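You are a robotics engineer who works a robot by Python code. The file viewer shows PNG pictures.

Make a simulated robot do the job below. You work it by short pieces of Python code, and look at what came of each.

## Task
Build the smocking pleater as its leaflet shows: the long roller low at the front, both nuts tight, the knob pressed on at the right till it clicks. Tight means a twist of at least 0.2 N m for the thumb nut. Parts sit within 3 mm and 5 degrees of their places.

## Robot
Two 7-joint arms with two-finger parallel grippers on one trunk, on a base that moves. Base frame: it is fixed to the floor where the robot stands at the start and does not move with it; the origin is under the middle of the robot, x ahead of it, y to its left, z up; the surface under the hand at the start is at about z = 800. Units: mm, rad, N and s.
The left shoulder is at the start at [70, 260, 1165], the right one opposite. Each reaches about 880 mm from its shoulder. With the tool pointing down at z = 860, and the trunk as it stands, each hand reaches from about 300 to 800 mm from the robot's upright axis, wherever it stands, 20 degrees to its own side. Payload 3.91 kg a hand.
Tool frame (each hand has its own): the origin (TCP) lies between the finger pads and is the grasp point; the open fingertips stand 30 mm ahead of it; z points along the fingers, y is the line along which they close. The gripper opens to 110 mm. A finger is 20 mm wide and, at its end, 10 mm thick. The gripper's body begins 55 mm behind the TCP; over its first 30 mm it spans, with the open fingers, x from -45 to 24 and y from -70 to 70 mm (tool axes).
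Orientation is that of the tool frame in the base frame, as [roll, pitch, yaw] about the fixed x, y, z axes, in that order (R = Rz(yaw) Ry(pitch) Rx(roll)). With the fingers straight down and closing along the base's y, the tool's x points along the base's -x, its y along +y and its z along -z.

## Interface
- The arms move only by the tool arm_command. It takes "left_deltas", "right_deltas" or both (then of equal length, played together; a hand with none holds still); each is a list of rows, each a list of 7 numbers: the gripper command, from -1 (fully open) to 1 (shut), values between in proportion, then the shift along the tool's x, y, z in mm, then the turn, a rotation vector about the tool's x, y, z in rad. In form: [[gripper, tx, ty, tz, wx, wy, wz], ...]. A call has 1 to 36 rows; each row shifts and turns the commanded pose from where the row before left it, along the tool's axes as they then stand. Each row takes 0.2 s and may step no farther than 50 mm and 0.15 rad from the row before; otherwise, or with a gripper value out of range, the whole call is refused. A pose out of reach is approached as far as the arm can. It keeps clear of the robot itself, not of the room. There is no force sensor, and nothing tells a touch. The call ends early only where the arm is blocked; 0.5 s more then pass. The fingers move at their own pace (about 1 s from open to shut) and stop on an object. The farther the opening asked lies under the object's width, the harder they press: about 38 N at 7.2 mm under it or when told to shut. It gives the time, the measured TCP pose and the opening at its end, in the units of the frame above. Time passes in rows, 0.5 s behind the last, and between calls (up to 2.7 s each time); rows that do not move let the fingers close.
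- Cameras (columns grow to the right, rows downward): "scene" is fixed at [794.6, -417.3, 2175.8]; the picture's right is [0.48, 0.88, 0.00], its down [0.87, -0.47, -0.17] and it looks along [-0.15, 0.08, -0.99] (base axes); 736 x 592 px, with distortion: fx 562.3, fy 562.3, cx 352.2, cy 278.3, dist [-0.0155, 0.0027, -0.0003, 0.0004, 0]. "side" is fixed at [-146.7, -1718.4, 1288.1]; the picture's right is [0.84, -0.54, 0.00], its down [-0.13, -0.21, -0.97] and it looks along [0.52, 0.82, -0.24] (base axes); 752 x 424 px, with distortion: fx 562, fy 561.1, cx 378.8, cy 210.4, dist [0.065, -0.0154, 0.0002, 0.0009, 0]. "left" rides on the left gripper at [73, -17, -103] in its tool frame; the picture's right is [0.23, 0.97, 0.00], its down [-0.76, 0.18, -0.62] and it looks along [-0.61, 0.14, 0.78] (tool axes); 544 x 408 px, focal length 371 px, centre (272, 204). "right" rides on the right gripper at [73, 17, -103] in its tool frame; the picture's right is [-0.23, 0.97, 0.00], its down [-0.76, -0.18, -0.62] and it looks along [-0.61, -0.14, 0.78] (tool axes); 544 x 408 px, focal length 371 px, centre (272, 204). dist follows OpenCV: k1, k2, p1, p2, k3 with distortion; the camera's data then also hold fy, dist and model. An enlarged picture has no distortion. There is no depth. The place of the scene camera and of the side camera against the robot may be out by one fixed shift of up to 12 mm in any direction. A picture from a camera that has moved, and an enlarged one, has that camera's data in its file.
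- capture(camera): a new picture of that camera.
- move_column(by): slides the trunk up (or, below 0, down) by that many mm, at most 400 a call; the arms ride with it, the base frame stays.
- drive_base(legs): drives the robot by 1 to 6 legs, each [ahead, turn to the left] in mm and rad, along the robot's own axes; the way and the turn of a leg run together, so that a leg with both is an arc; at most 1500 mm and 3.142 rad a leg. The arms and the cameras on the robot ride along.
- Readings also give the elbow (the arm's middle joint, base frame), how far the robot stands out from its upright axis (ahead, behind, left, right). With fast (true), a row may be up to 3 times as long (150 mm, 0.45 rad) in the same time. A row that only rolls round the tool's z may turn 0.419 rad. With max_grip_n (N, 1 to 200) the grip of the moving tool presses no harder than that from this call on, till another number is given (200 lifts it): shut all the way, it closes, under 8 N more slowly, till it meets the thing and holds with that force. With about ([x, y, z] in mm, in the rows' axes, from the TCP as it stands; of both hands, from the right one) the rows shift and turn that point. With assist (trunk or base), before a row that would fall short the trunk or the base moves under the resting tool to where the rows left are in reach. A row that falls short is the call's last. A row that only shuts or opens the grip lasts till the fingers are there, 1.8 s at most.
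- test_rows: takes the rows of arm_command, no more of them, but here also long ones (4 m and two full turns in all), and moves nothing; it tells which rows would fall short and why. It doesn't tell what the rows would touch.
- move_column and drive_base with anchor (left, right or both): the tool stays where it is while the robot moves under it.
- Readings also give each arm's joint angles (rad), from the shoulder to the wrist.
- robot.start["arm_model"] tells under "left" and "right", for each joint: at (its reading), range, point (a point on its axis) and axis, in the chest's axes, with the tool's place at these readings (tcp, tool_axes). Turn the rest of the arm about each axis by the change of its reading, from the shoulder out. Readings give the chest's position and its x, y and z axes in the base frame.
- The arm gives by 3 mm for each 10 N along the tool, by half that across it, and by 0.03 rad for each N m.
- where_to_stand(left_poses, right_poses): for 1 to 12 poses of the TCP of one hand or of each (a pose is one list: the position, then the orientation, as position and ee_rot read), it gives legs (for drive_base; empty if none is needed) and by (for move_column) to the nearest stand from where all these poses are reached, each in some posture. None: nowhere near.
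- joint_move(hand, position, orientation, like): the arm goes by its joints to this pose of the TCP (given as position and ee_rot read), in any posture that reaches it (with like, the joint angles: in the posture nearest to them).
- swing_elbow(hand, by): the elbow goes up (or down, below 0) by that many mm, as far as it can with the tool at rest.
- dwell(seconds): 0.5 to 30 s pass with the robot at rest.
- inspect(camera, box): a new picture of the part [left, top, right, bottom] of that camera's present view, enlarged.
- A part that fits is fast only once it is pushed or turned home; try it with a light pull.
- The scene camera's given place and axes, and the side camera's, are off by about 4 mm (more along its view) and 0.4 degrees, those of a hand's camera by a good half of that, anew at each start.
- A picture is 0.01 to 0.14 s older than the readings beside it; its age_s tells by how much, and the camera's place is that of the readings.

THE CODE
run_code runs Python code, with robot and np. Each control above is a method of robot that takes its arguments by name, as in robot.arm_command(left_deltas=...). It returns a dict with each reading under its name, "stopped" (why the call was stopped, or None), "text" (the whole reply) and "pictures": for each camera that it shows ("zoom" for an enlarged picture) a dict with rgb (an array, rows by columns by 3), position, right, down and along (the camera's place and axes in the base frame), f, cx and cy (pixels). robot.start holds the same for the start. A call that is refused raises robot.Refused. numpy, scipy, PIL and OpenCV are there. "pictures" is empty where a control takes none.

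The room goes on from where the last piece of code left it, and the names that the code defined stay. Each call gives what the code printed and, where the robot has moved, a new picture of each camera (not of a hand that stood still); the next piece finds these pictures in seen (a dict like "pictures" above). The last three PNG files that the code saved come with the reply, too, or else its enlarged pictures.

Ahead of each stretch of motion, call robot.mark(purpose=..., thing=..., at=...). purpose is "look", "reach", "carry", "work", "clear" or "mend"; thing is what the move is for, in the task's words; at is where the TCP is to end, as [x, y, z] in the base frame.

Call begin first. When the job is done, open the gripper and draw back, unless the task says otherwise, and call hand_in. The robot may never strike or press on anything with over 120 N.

Request:
begin()

```text
The code runs in /workdir/runs/start0.
time_s: 0.0
left_position: [379.7, 76.0, 1129.1]
left_ee_rot: [-3.141, 0.001, 3.141]
left_gripper_width: 110.1
left_joint angles: [2.189, 0.246, -1.478, 2.087, -1.459, 0.637, -2.805]
left_elbow: [373.1, 323.6, 1383.1]
right_position: [455.7, -354.5, 1070.5]
right_ee_rot: [-3.14, 0.0, 3.141]
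right_gripper_width: 110.2
right_joint angles: [2.311, 0.838, -2.053, 2.011, -1.459, 0.469, 2.651]
right_elbow: [284.0, -523.2, 1338.6]
trunk travel left (down, up): [-675.0, 265.0]
robot x, y, heading: [-1.1, 0.5, 0.003]
stands out: [508.0, 284.0, 387.0, 601.0]
chest position: [-0.0, -0.1, 1165.7]
chest axes: [[1.0, 0.0, -0.0002], [0.0, 1.0, 0.0001], [0.0002, -0.0001, 1.0]]
at 0 s; pictures: scene, right, left, side
```

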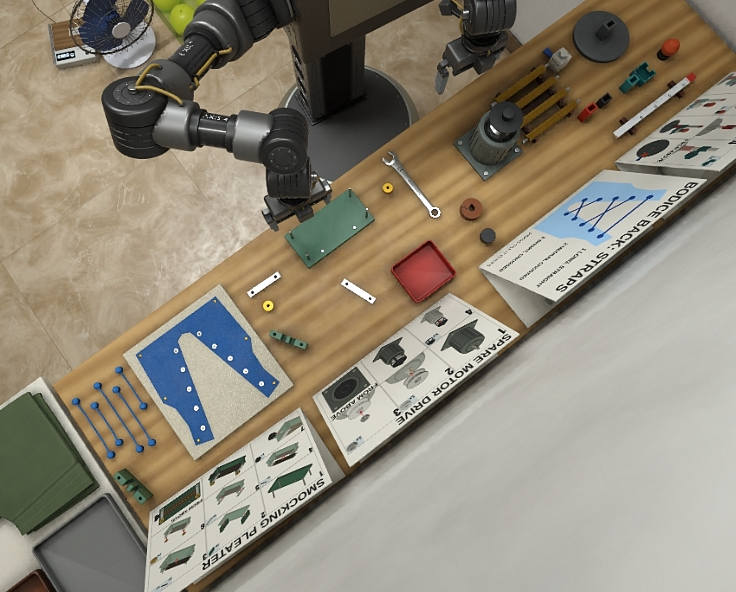

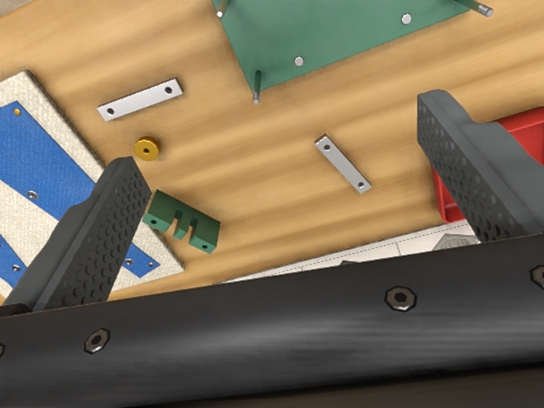

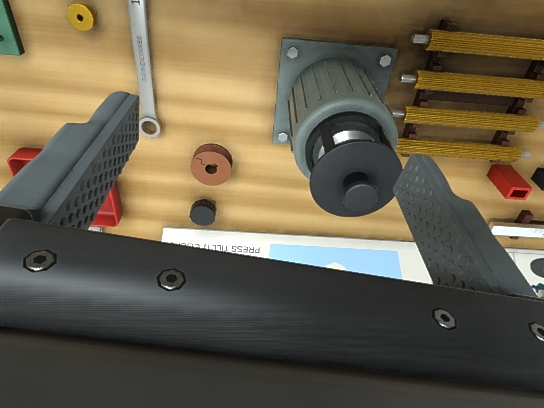

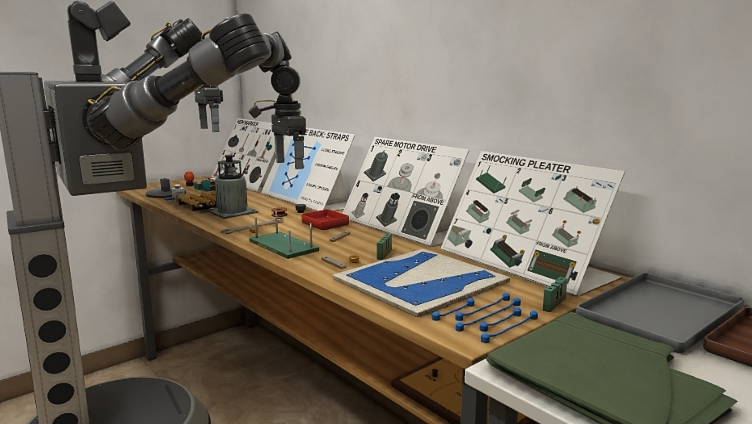

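```python
import numpy as np, cv2
from PIL import Image
print(robot.start.keys())
print(robot.start['text'])
print(robot.start['arm_model'])
for k,v in robot.start['pictures'].items():
    print(k,{a:b for a,b in v.items() if a!='rgb'})
r=robot.inspect(camera='side',box=[440,145,630,300])
print(r['text']); print({a:b for a,b in r['pictures']['zoom'].items() if a!='rgb'}, r['pictures']['zoom']['rgb'].shape)
r=robot.inspect(camera='scene',box=[140,400,350,592])
```

```text
dict_keys(['stopped', 'text', 'time_s', 'left_position', 'left_ee_rot', 'left_gripper_width', 'left_joint angles', 'left_elbow', 'right_position', 'right_ee_rot', 'right_gripper_width', 'right_joint angles', 'right_elbow', 'trunk travel left (down, up)', 'robot x, y, heading', 'stands out', 'chest position', 'chest axes', 'pictures', 'arm_model'])
time_s: 0.0
left_position: [379.7, 76.0, 1129.1]
left_ee_rot: [-3.141, 0.001, 3.141]
left_gripper_width: 110.1
left_joint angles: [2.189, 0.246, -1.478, 2.087, -1.459, 0.637, -2.805]
left_elbow: [373.1, 323.6, 1383.1]
right_position: [455.7, -354.5, 1070.5]
right_ee_rot: [-3.14, 0.0, 3.141]
right_gripper_width: 110.2
right_joint angles: [2.311, 0.838, -2.053, 2.011, -1.459, 0.469, 2.651]
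right_elbow: [284.0, -523.2, 1338.6]
trunk travel left (down, up): [-675.0, 265.0]
robot x, y, heading: [-1.1, 0.5, 0.003]
stands out: [508.0, 284.0, 387.0, 601.0]
chest position: [-0.0, -0.1, 1165.7]
chest axes: [[1.0, 0.0, -0.0002], [0.0, 1.0, 0.0001], [0.0002, -0.0001, 1.0]]
{'left': {'at': [2.18777, 0.24609, -1.47777, 2.08689, -1.45997, 0.63722, -2.80527], 'range': [[-1.15192, 2.96706], [-0.40143, 2.56563], [-2.56563, 2.56563], [0.03491, 2.51327], [-1.46608, 1.46608], [-2.00713, 2.00713], [-3.00197, 3.00197]], 'point': [[69.8, 187.9, 0.1], [69.8, 260.3, 0.0], [159.6, 288.0, 63.8], [373.6, 322.6, 219.1], [335.6, 91.6, 217.0], [379.1, 76.4, 154.6], [379.1, 76.4, 99.6]], 'axis': [[0.0, -1.0, 0.0001], [-0.5787, 0.0001, 0.8155], [-0.7909, -0.2437, -0.5613], [0.5947, -0.0902, -0.7989], [-0.759, 0.2646, -0.5949], [0.3292, 0.9442, 0.0], [0.0001, 0.0, 1.0]], 'slides': [False, False, False, False, False, False, False], 'tcp': [379.1, 76.4, -35.4], 'tool_axes': [[-1.0, -0.0008, 0.0001], [-0.0008, 1.0, 0.0], [-0.0001, 0.0, -1.0]]}, 'right': {'at': [2.31099, 0.83793, -2.05216, 2.0101, -1.45997, 0.46897, 2.65116], 'range': [[-1.15192, 2.96706], [-0.40143, 2.56563], [-2.56563, 2.56563], [0.03491, 2.51327], [-1.46608, 1.46608], [-2.00713, 2.00713], [-3.00197, 3.00197]], 'point': [[69.8, -187.6, 0.1], [69.8, -260.0, 0.1], [125.9, -344.4, 51.4], [281.5, -522.8, 174.1], [424.9, -337.9, 165.1], [455.8, -354.5, 95.9], [455.7, -354.5, 40.9]], 'axis': [[0.0, -1.0, 0.0001], [0.6746, -0.0001, -0.7382], [0.4939, -0.7431, 0.4514], [-0.3439, 0.3099, 0.8864], [0.7867, -0.4204, 0.4521], [0.4715, 0.8818, -0.0006], [-0.0001, -0.0006, -1.0]], 'slides': [False, False, False, False, False, False, False], 'tcp': [455.7, -354.6, -94.1], 'tool_axes': [[-1.0, 0.0005, 0.0001], [0.0005, 1.0, -0.0006], [-0.0001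, -0.0006, -1.0]]}}
scene {'position': array([ 794.6, -417.3, 2175.8]), 'right': array([0.4778, 0.8785, 0.    ]), 'down': array([ 0.8659, -0.471 , -0.1684]), 'along': array([-0.1479,  0.0805, -0.9857]), 'f': 562.3, 'cx': 352.2, 'cy': 278.3, 'fy': 562.3, 'dist': array([-0.0155,  0.0027, -0.0003,  0.0004,  0.    ]), 'model': 'radial', 'age_s': 0.088}
right {'position': array([ 381.3, -336.8, 1173.7]), 'right': array([ 2.282e-01,  9.736e-01, -5.000e-04]), 'down': array([ 0.7626, -0.1784,  0.6218]), 'along': array([ 0.6053, -0.1423, -0.7832]), 'f': 370.8, 'cx': 272.0, 'cy': 204.0, 'age_s': 0.051}
left {'position': array([ 307.2,   58.4, 1231.3]), 'right': array([-2.277e-01,  9.738e-01, -3.000e-04]), 'down': array([0.7625, 0.1785, 0.6219]), 'along': array([ 0.6056,  0.1413, -0.7832]), 'f': 370.8, 'cx': 272.0, 'cy': 204.0, 'age_s': 0.046}
side {'position': array([ -146.7, -1718.4,  1288.1]), 'right': array([ 0.8415, -0.5402,  0.    ]), 'down': array([-0.1319, -0.2054, -0.9697]), 'along': array([ 0.5239,  0.816 , -0.2441]), 'f': 562.0, 'cx': 378.8, 'cy': 210.4, 'fy': 561.1, 'dist': array([ 0.065 , -0.0154,  0.0002,  0.0009,  0.    ]), 'model': 'radial', 'age_s': 0.045}
2.72 times; it has an f, cx and cy of its own
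{'position': array([ -146.7, -1718.4,  1288.1]), 'right': array([ 0.8415, -0.5402,  0.    ]), 'down': array([-0.1319, -0.2054, -0.9697]), 'along': array([ 0.5239,  0.816 , -0.2441]), 'f': 1526.3, 'cx': -43.5, 'cy': 177.4, 'age_s': 0.045} (421, 752, 3)
at 0 s; pictures: 002_zoom.png, 003_zoom.png
```

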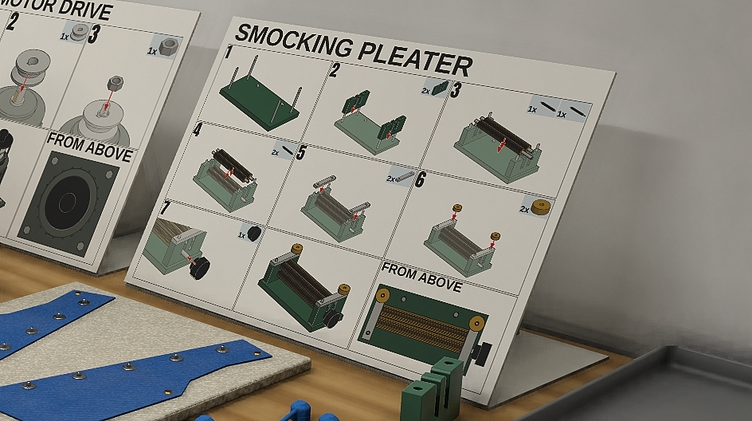

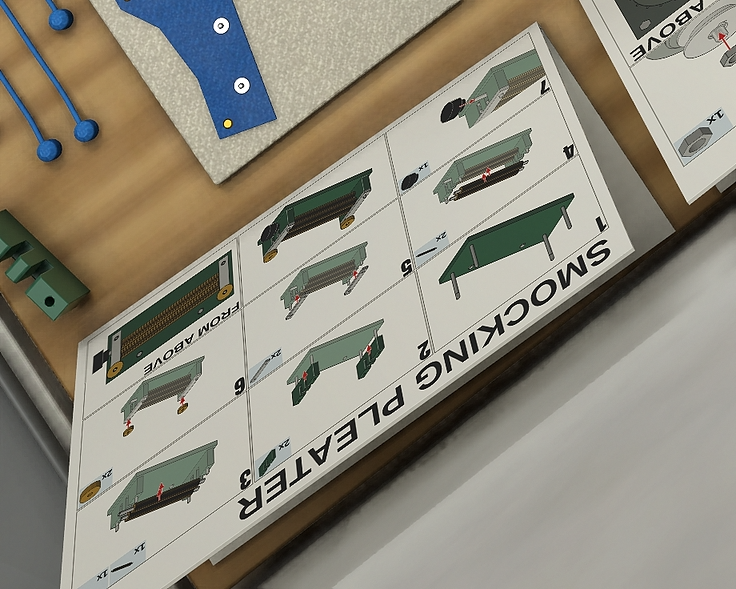

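```python
def zoom(cam,box,name=None,scale=1):
    r=robot.inspect(camera=cam,box=list(box))
    p=r['pictures']['zoom']
    if name:
        im=Image.fromarray(p['rgb'])
        if scale!=1: im=im.resize((int(im.width*scale),int(im.height*scale)),Image.LANCZOS)
        im.save(name)
    return p
a=zoom('side',[470,155,560,205],'a.png',1.5)
b=zoom('side',[540,165,630,215],'b.png',1.5)
c=zoom('side',[455,190,545,240],'c.png',1.5)
print(a['f'],b['f'],c['f'])
```

```text
4731.5 4746.8 4731.5
at 0 s; pictures: a.png, b.png, c.png
```

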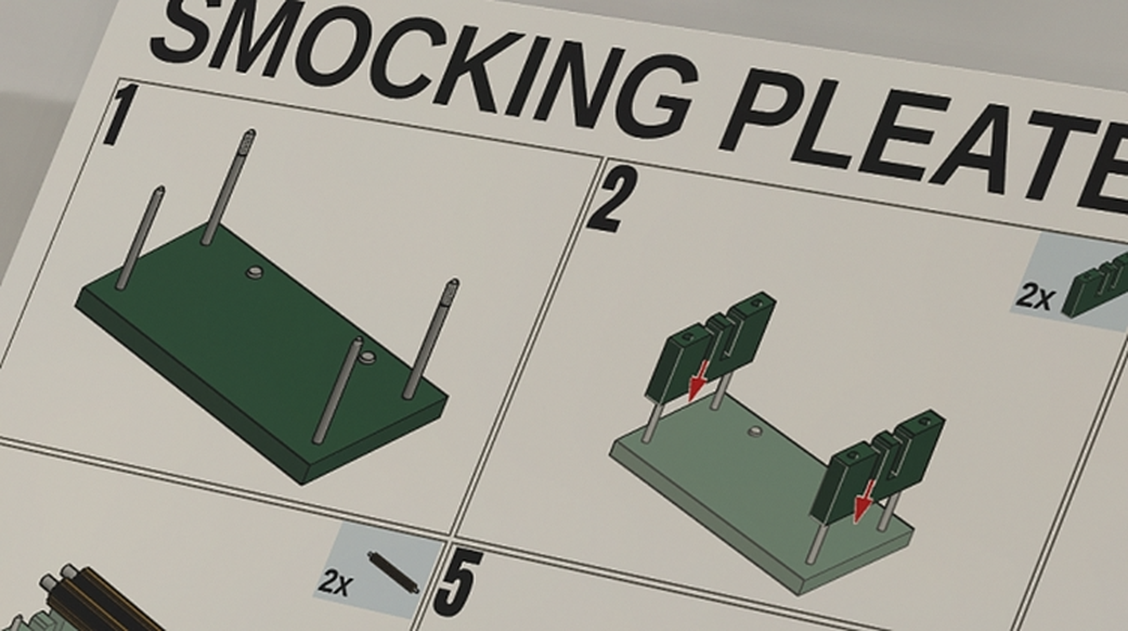

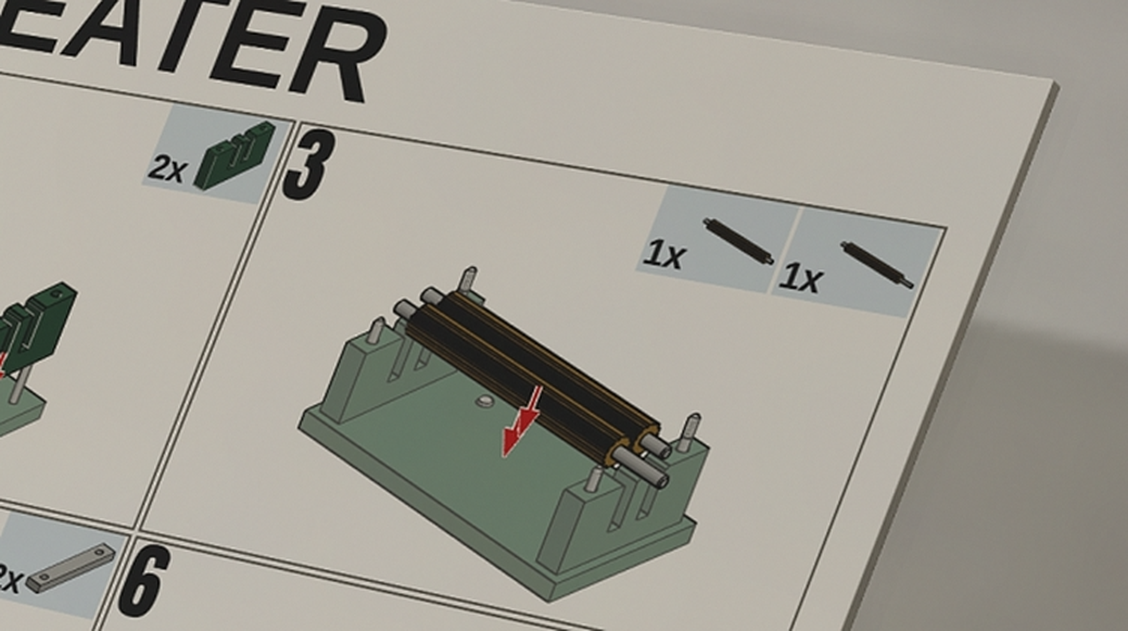

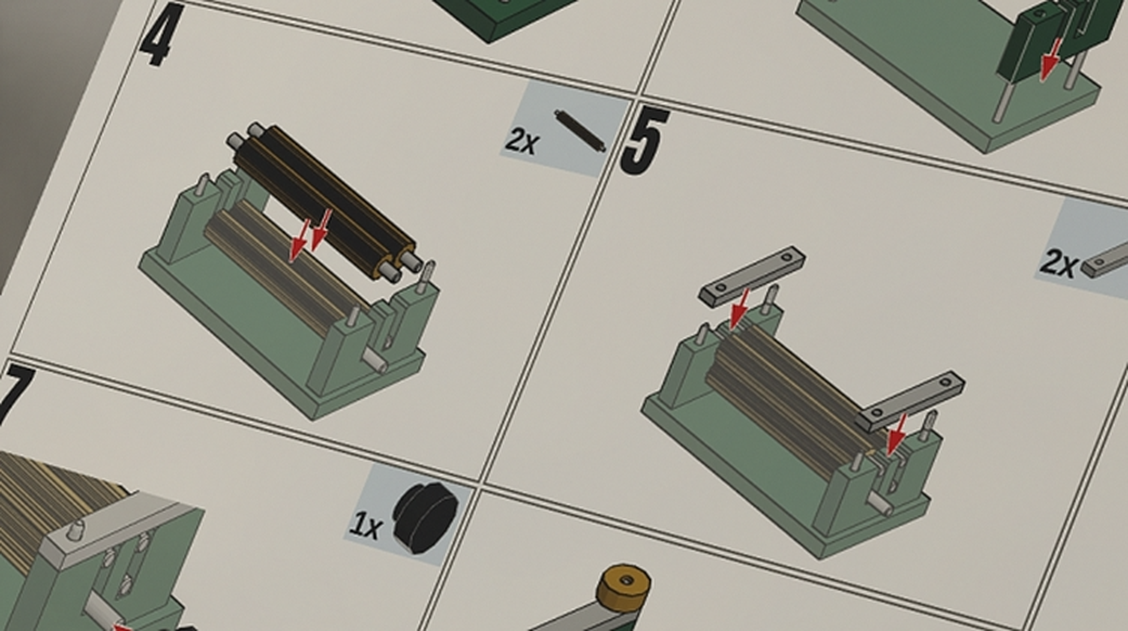

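```python
a=zoom('side',[520,200,610,250],'a.png',1.5)
b=zoom('side',[440,220,530,270],'b.png',1.5)
c=zoom('side',[505,235,595,290],'c.png',1.5)
```

```text
at 0 s; pictures: a.png, b.png, c.png
```

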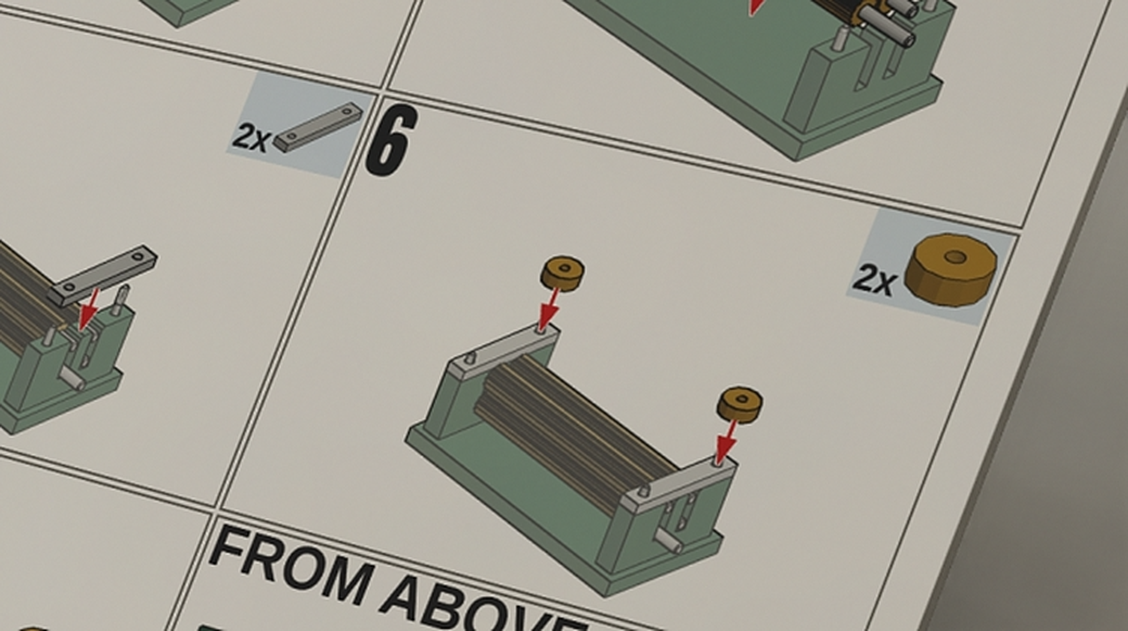

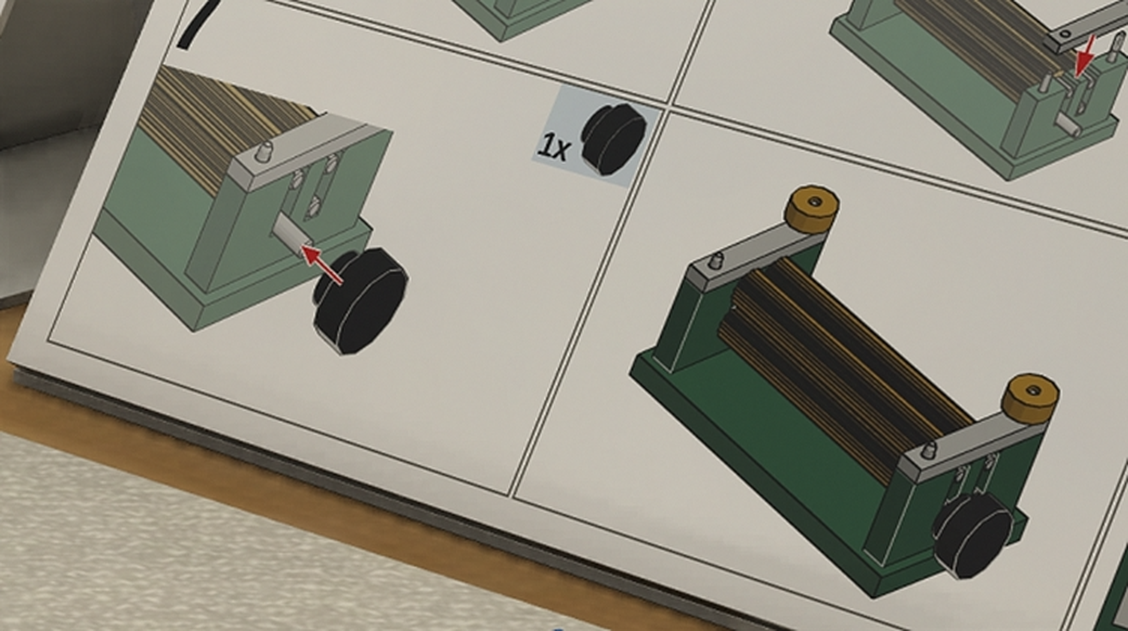

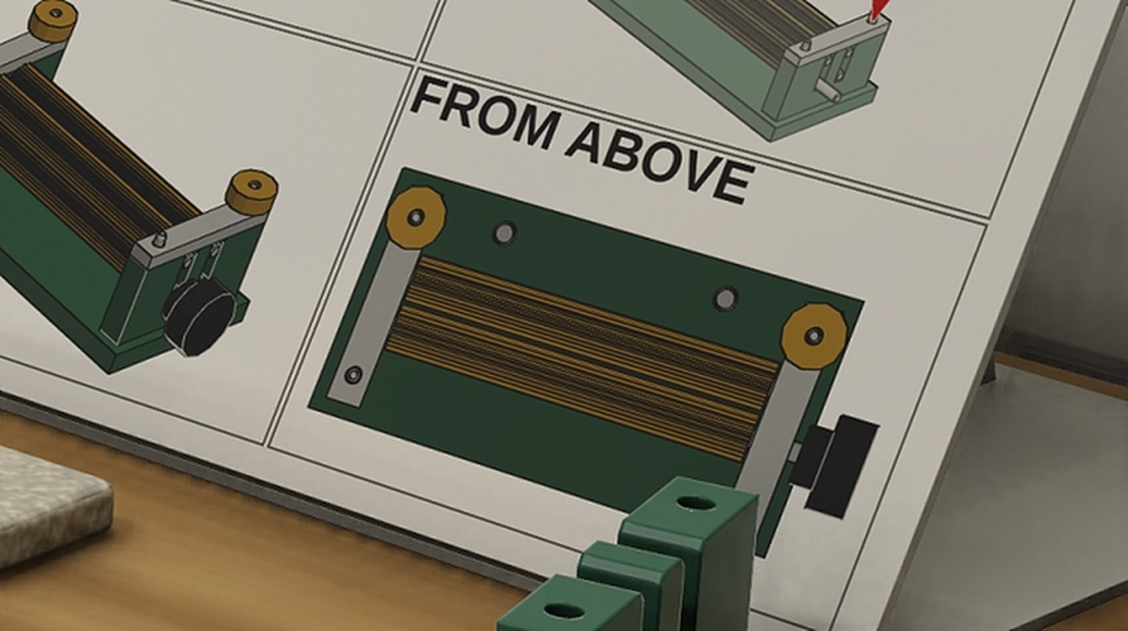

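```python
a=zoom('scene',[270,170,400,275],'a.png',1.5)
b=zoom('scene',[230,255,390,365],'b.png',1.5)
c=zoom('scene',[450,40,610,180],'c.png',1.5)
```

```text
at 0 s; pictures: a.png, b.png, c.png
```

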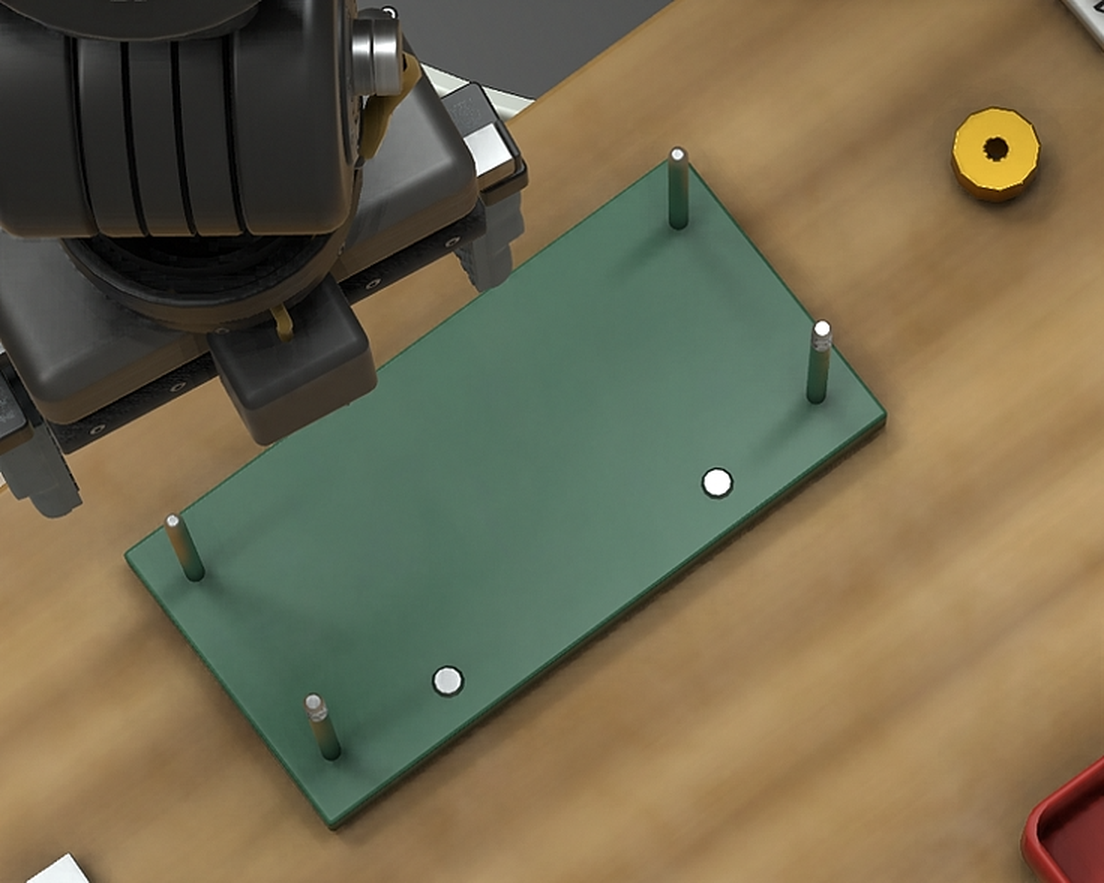

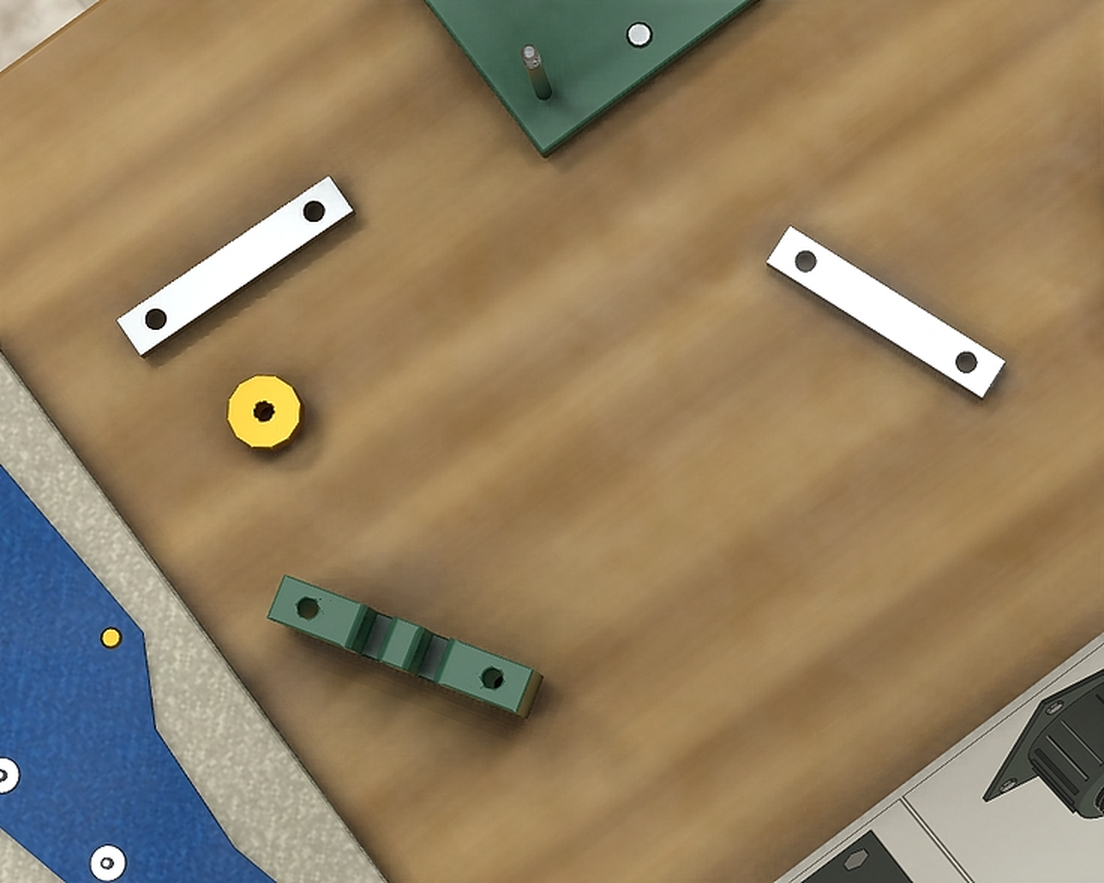

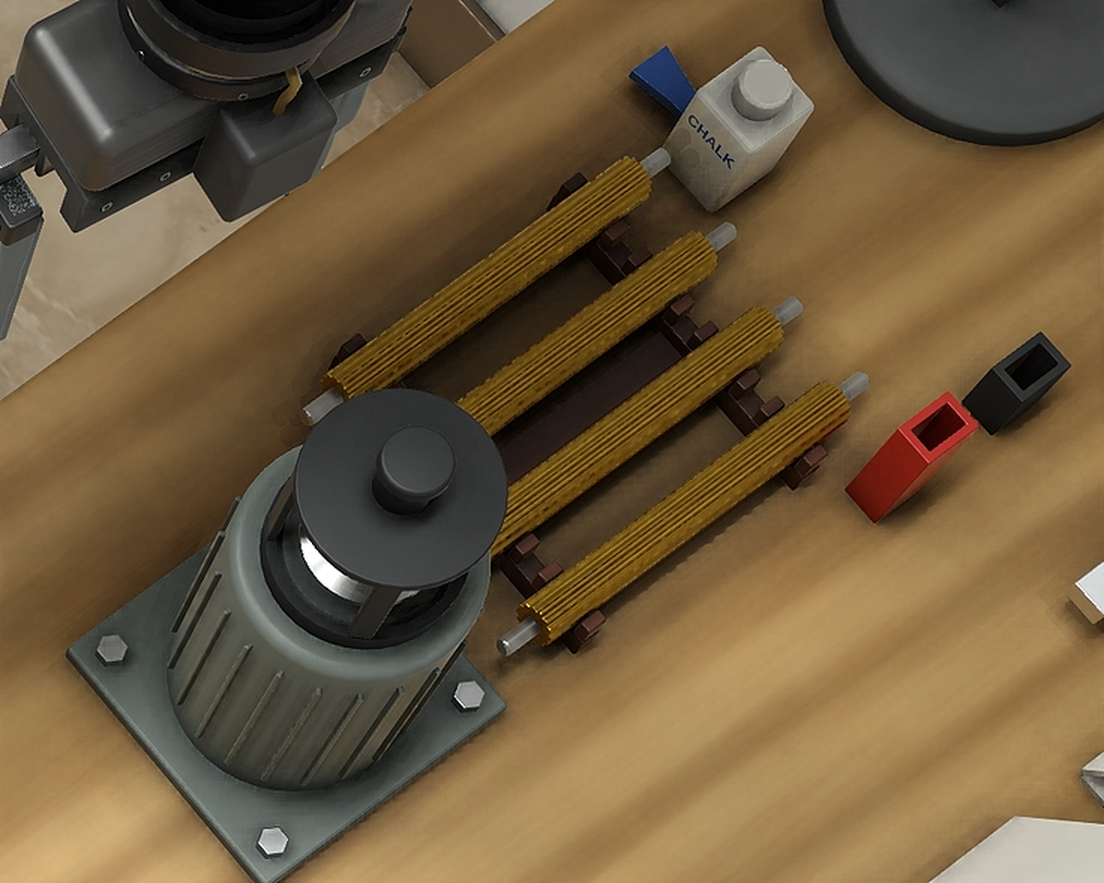

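```python
a=zoom('side',[240,200,365,270],'a.png',1.5)
b=zoom('side',[140,150,280,230],'b.png',1.5)
c=zoom('side',[310,215,435,285],'c.png',1.5)
```

```text
at 0 s; pictures: a.png, b.png, c.png
```

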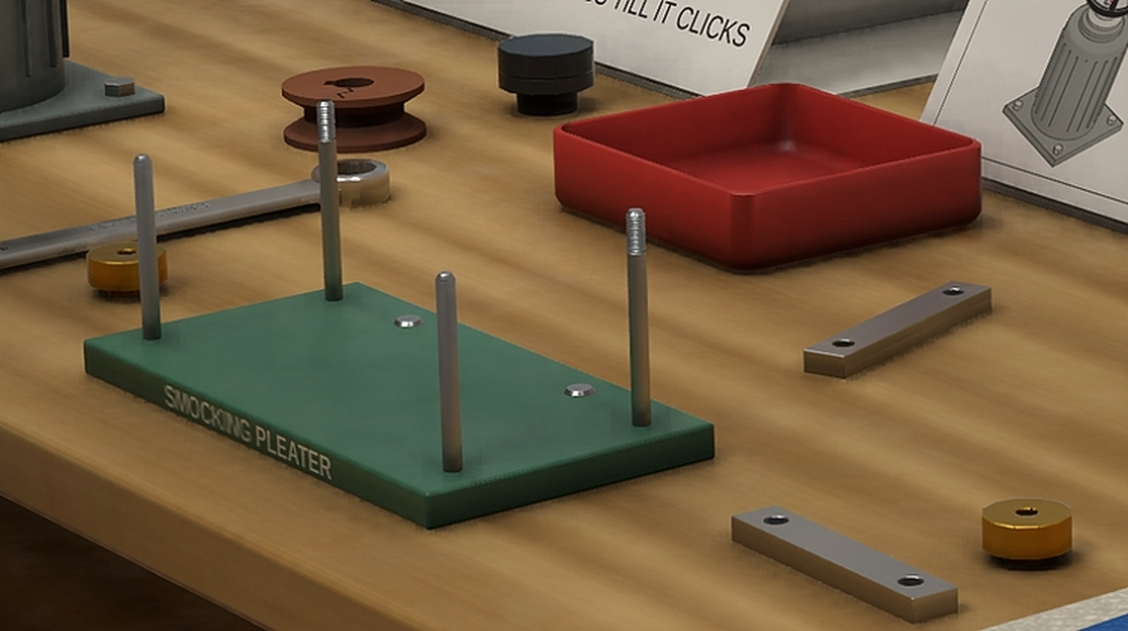

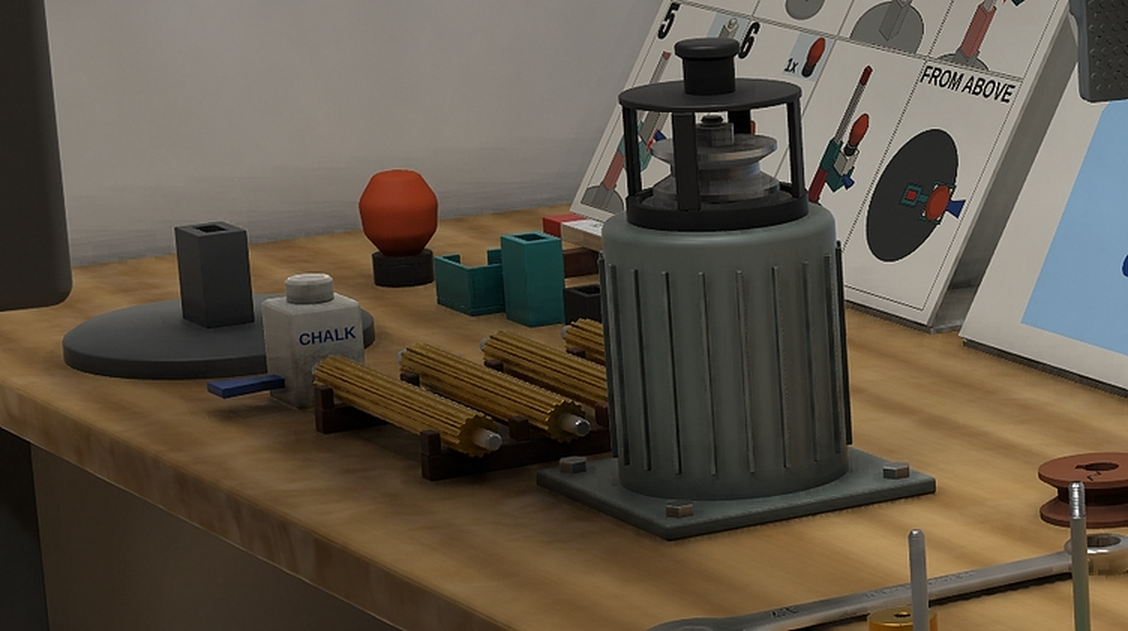

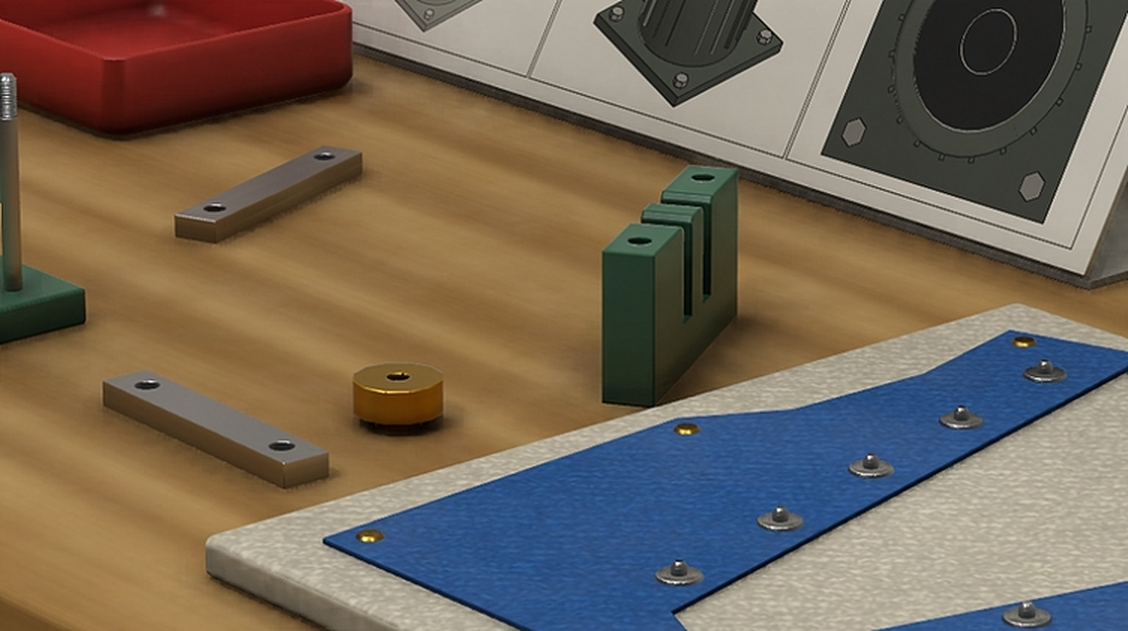

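```python
a=zoom('left',[380,0,544,170],'a.png',1.5)
b=zoom('left',[160,130,270,240],'b.png',1.5)
c=zoom('right',[80,60,260,270],'c.png',1.5)
```

```text
at 0 s; pictures: a.png, b.png, c.png
```

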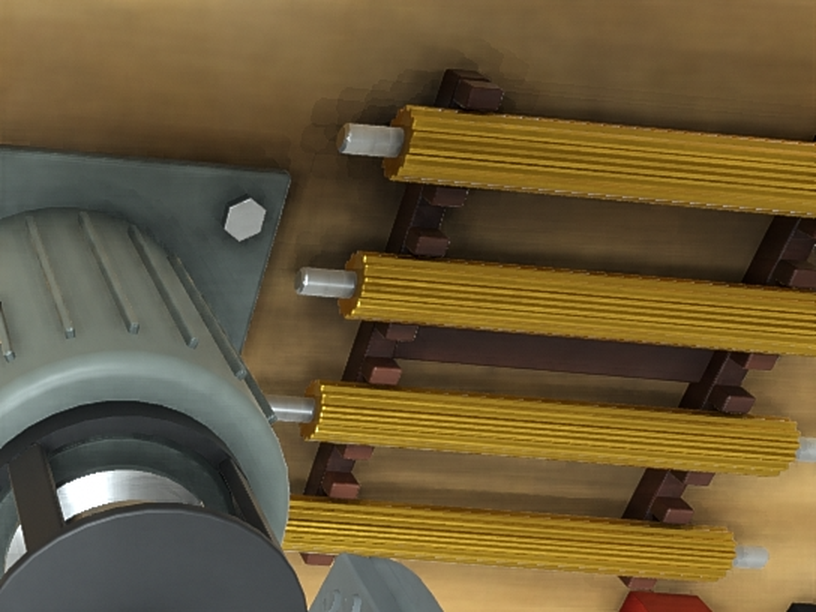

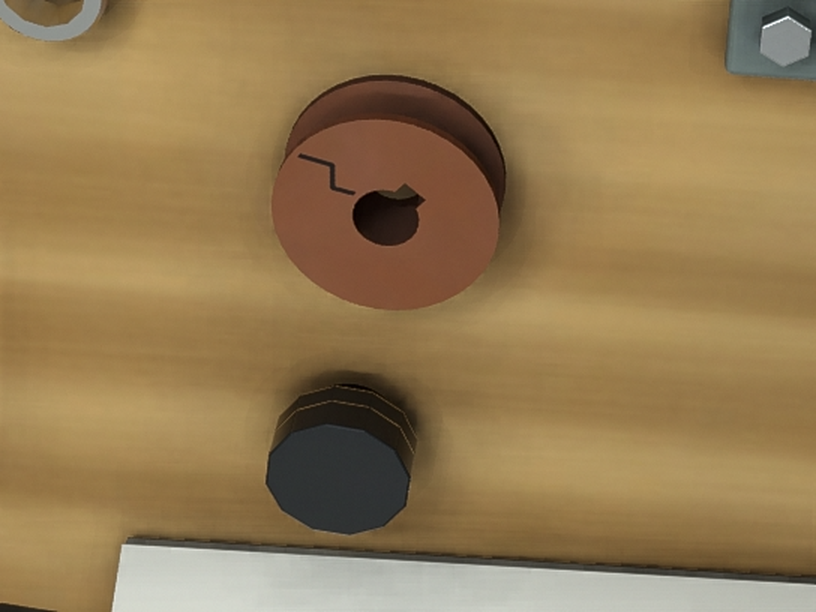

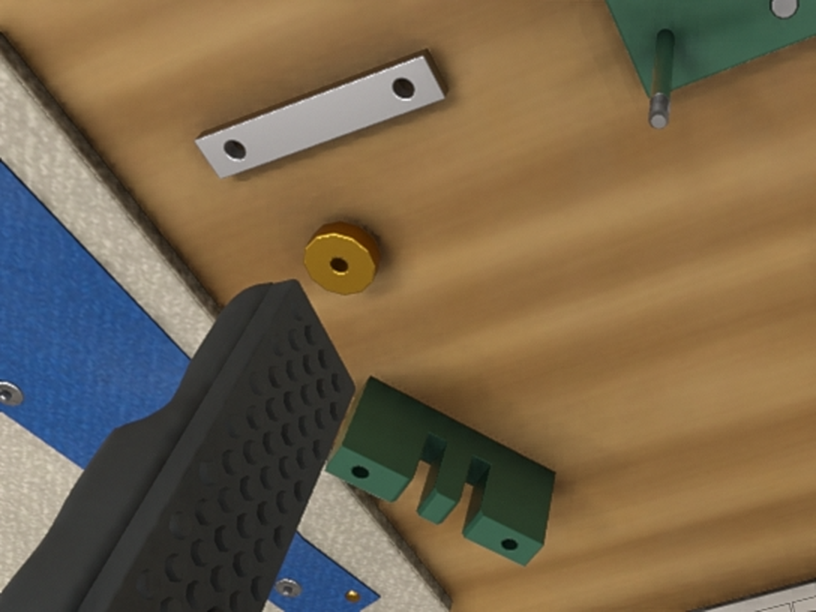

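```python
import time
from scipy.spatial.transform import Rotation as Rot
np.set_printoptions(precision=2,suppress=True,linewidth=160)
def camR(p): 
    M=np.array([p['right'],p['down'],p['along']],float)
    U,S,Vt=np.linalg.svd(M); return U@Vt
def ray(p,u,v):
    fy=p.get('fy',p['f'])
    if 'dist' in p and p['dist'] is not None:
        K=np.array([[p['f'],0,p['cx']],[0,fy,p['cy']],[0,0,1]])
        x,y=cv2.undistortPoints(np.array([[[u,v]]],float),K,np.array(p['dist'],float))[0,0]
    else:
        x=(u-p['cx'])/p['f']; y=(v-p['cy'])/fy
    d=camR(p).T@np.array([x,y,1.]); return np.array(p['position'],float),d/np.linalg.norm(d)
def onz(p,u,v,z):
    o,d=ray(p,u,v); return o+d*(z-o[2])/d[2]
def proj(p,P):
    P=np.atleast_2d(np.array(P,float)); q=(P-np.array(p['position']))@camR(p).T
    x=q[:,0]/q[:,2]; y=q[:,1]/q[:,2]
    if 'dist' in p and p['dist'] is not None:
        k1,k2,p1,p2,k3=p['dist']; r2=x*x+y*y; s=1+k1*r2+k2*r2*r2+k3*r2**3
        x,y=x*s+2*p1*x*y+p2*(r2+2*x*x),y*s+p1*(r2+2*y*y)+2*p2*x*y
    return np.c_[p['f']*x+p['cx'],p.get('fy',p['f'])*y+p['cy']]
def tri(*obs):
    A=np.zeros((3,3));b=np.zeros(3);rs=[]
    for p,u,v in obs:
        o,d=ray(p,u,v);M=np.eye(3)-np.outer(d,d);A+=M;b+=M@o;rs.append((o,M))
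    X=np.linalg.solve(A,b)
    return X,[round(float(np.linalg.norm(M@(X-o))),2) for o,M in rs]
def scaled(p,s):
    q={k:v for k,v in p.items()}
    im=Image.fromarray(p['rgb']); im=im.resize((int(round(im.width*s)),int(round(im.height*s))),Image.LANCZOS)
    q['rgb']=np.array(im); q['f']=p['f']*s; q['cx']=(p['cx']+.5)*s-.5; q['cy']=(p['cy']+.5)*s-.5
    if 'fy' in p: q['fy']=p['fy']*s
    return q
def zoom(cam,box,name=None,scale=1.5):
    r=robot.inspect(camera=cam,box=[int(b) for b in box])
    p=r['pictures']['zoom']
    if scale!=1: p=scaled(p,scale)
    if name: Image.fromarray(p['rgb']).save(name)
    return p
S0=robot.start['pictures']
sc_base=zoom('scene',[270,170,400,275]); sc_parts=zoom('scene',[230,255,390,365]); sc_roll=zoom('scene',[450,40,610,180])
sd_base=zoom('side',[240,200,365,270]); sd_roll=zoom('side',[140,150,280,230]); sd_parts=zoom('side',[310,215,435,285])
l_roll=zoom('left',[380,0,544,170]); l_knob=zoom('left',[160,130,270,240]); r_parts=zoom('right',[80,60,260,270])
sc_f2=zoom('scene',[85,440,185,525],'a.png'); sd_f2=zoom('side',[495,255,620,325],'b.png'); r_base=zoom('right',[200,0,510,200],'c.png',2)
```

```text
at 0 s; pictures: a.png, b.png, c.png
```

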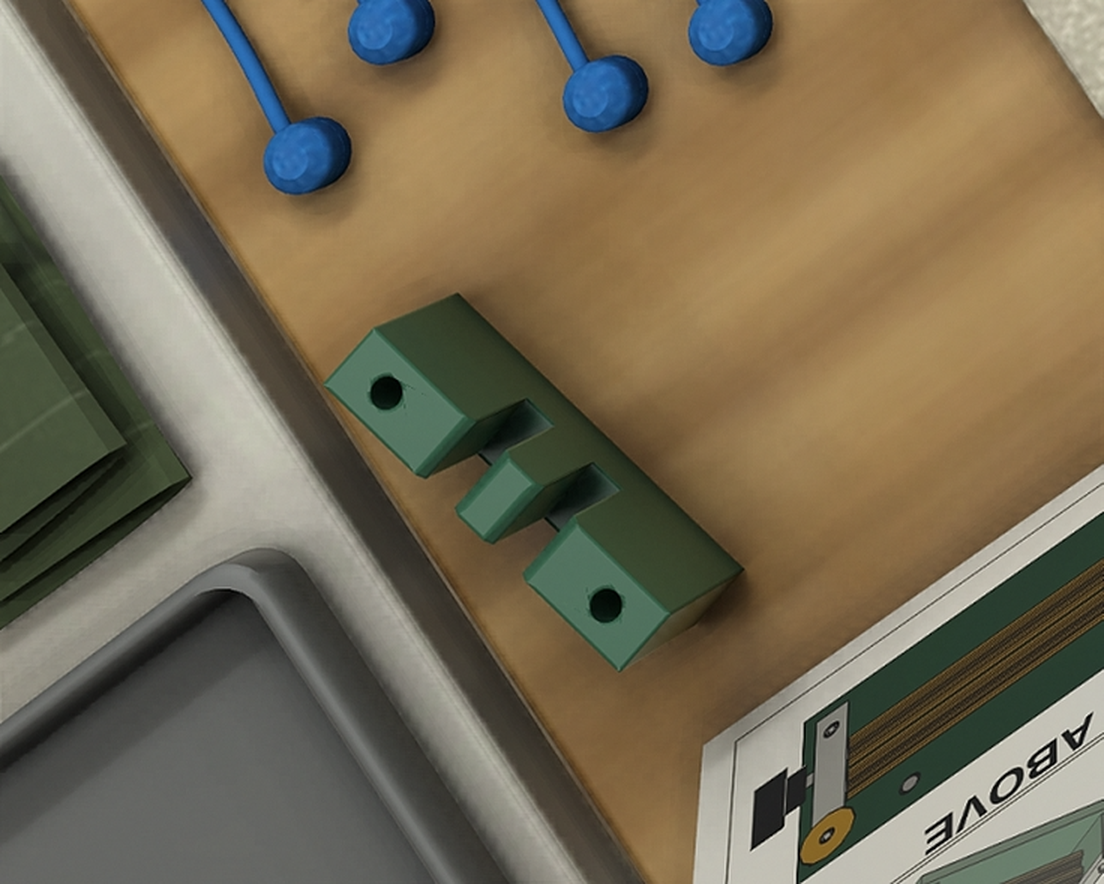

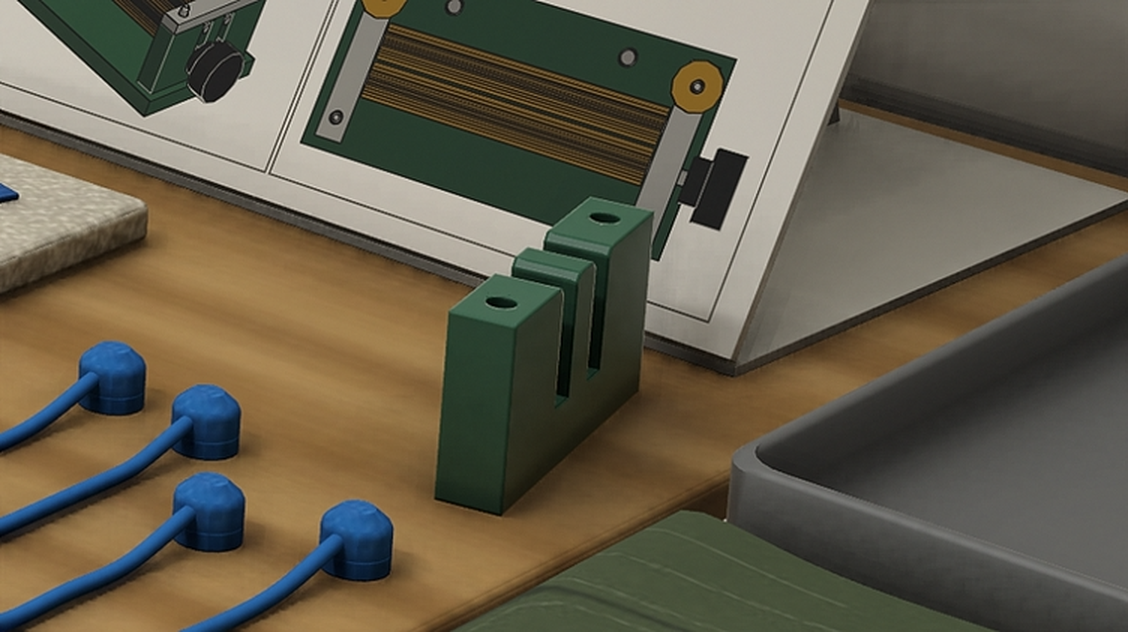

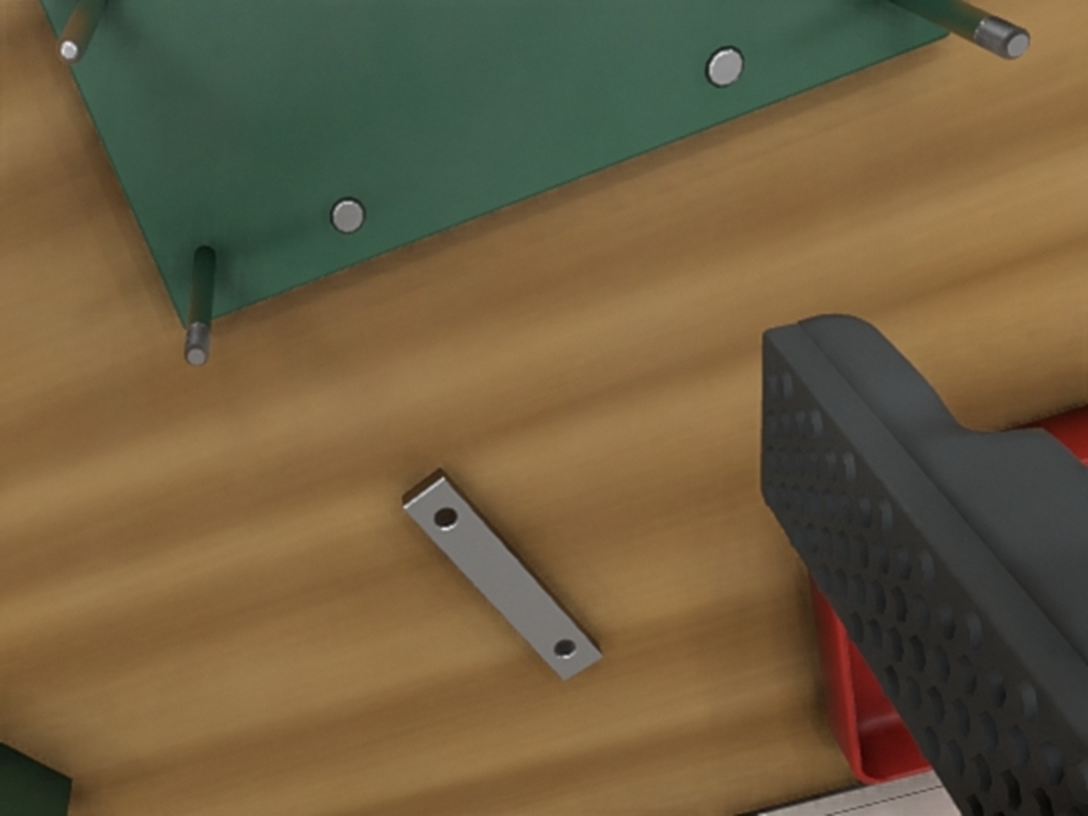

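```python
sc_k=zoom('scene',[440,180,530,255],'a.png')
l_nut=zoom('left',[0,0,170,150],'b.png')
sd_k=zoom('side',[255,195,320,235],'c.png')
OBS={
'pFL':[(sc_base,678,154),(sd_base,142,157)],
'pBL':[(sc_base,822,328),(sd_base,326,103),(r_base,1017,42)],
'pFR':[(sc_base,173,521),(sd_base,446,274),(r_base,69,49)],
'pBR':[(sc_base,313,702),(sd_base,636,211),(r_base,196,356)],
'sL':[(sc_base,717,482),(sd_base,408,319),(r_base,725,66)],
'sR':[(sc_base,448,680),(sd_base,580,388),(r_base,347,215)],
'cFR':[(sc_base,125,554),(sd_base,428,497)],
'cBR':[(sc_base,333,823),(sd_base,714,424)],
'cBL':[(sc_base,886,413),(sd_base,357,283),(r_base,947,35)],
'barA1':[(sc_parts,805,261),(sd_base,843,343),(r_base,445,517)],
'barA2':[(sc_parts,966,362),(sd_base,953,290),(r_base,565,648)],
'barB1':[(sc_parts,314,211),(sd_base,775,520),(r_parts,403,88)],
'barB2':[(sc_parts,156,319),(sd_base,909,580),(r_parts,234,149)],
'nut1':[(sc_parts,264,411),(sd_base,1026,511),(r_parts,339,264)],
'f1a':[(sc_parts,308,607),(sd_parts,639,240),(r_parts,360,471)],
'f1b':[(sc_parts,492,678),(sd_parts,702,177),(r_parts,509,544)],
'f2a':[(sc_f2,386,392),(sd_f2,501,302)],
'f2b':[(sc_f2,605,605),(sd_f2,604,218)],
'nut2':[(sc_base,996,149),(sd_base,127,251),(S0['left'],80,17)],
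'knob':[(l_knob,339,479),(sd_base,546,45)],
}
for k,o in OBS.items():
    print(k,*tri(*o))
```

```text
pFL [ 401.75 -209.81  872.89] [0.8, 0.8]
pBL [ 470.18 -199.21  880.3 ] [1.0, 1.82, 2.34]
pFR [ 429.29 -387.6   873.57] [0.44, 2.0, 1.6]
pBR [ 496.56 -377.52  881.06] [0.25, 2.51, 2.31]
sL [ 479.77 -238.47  814.37] [0.69, 2.19, 2.22]
sR [ 494.43 -337.39  814.49] [0.25, 2.2, 2.01]
cFR [ 413.24 -403.04  811.29] [1.21, 1.21]
cBR [ 514.8  -386.73  811.68] [1.1, 1.1]
cBL [ 485.15 -183.95  812.59] [0.75, 2.37, 2.71]
barA1 [ 594.73 -324.23  809.86] [0.46, 2.87, 2.49]
barA2 [ 654.12 -291.43  810.49] [0.45, 2.93, 2.59]
barB1 [ 494.2  -470.08  809.64] [0.99, 2.88, 2.09]
barB2 [ 501.55 -537.41  810.05] [1.56, 3.08, 1.97]
nut1 [ 550.62 -518.19  816.09] [1.32, 3.01, 2.08]
f1a [ 623.61 -533.44  849.24] [1.44, 3.14, 2.37]
f1b [ 675.09 -489.43  849.37] [1.38, 3.41, 2.66]
f2a [ 743.33 -991.32  847.49] [3.45, 3.45]
f2b [ 806.97 -967.71  847.29] [3.51, 3.51]
nut2 [ 431.22 -114.39  815.45] [2.68, 2.73, 4.55]
knob [659.6   40.31 827.56] [2.86, 2.86]
at 0 s; pictures: a.png, b.png, c.png
```

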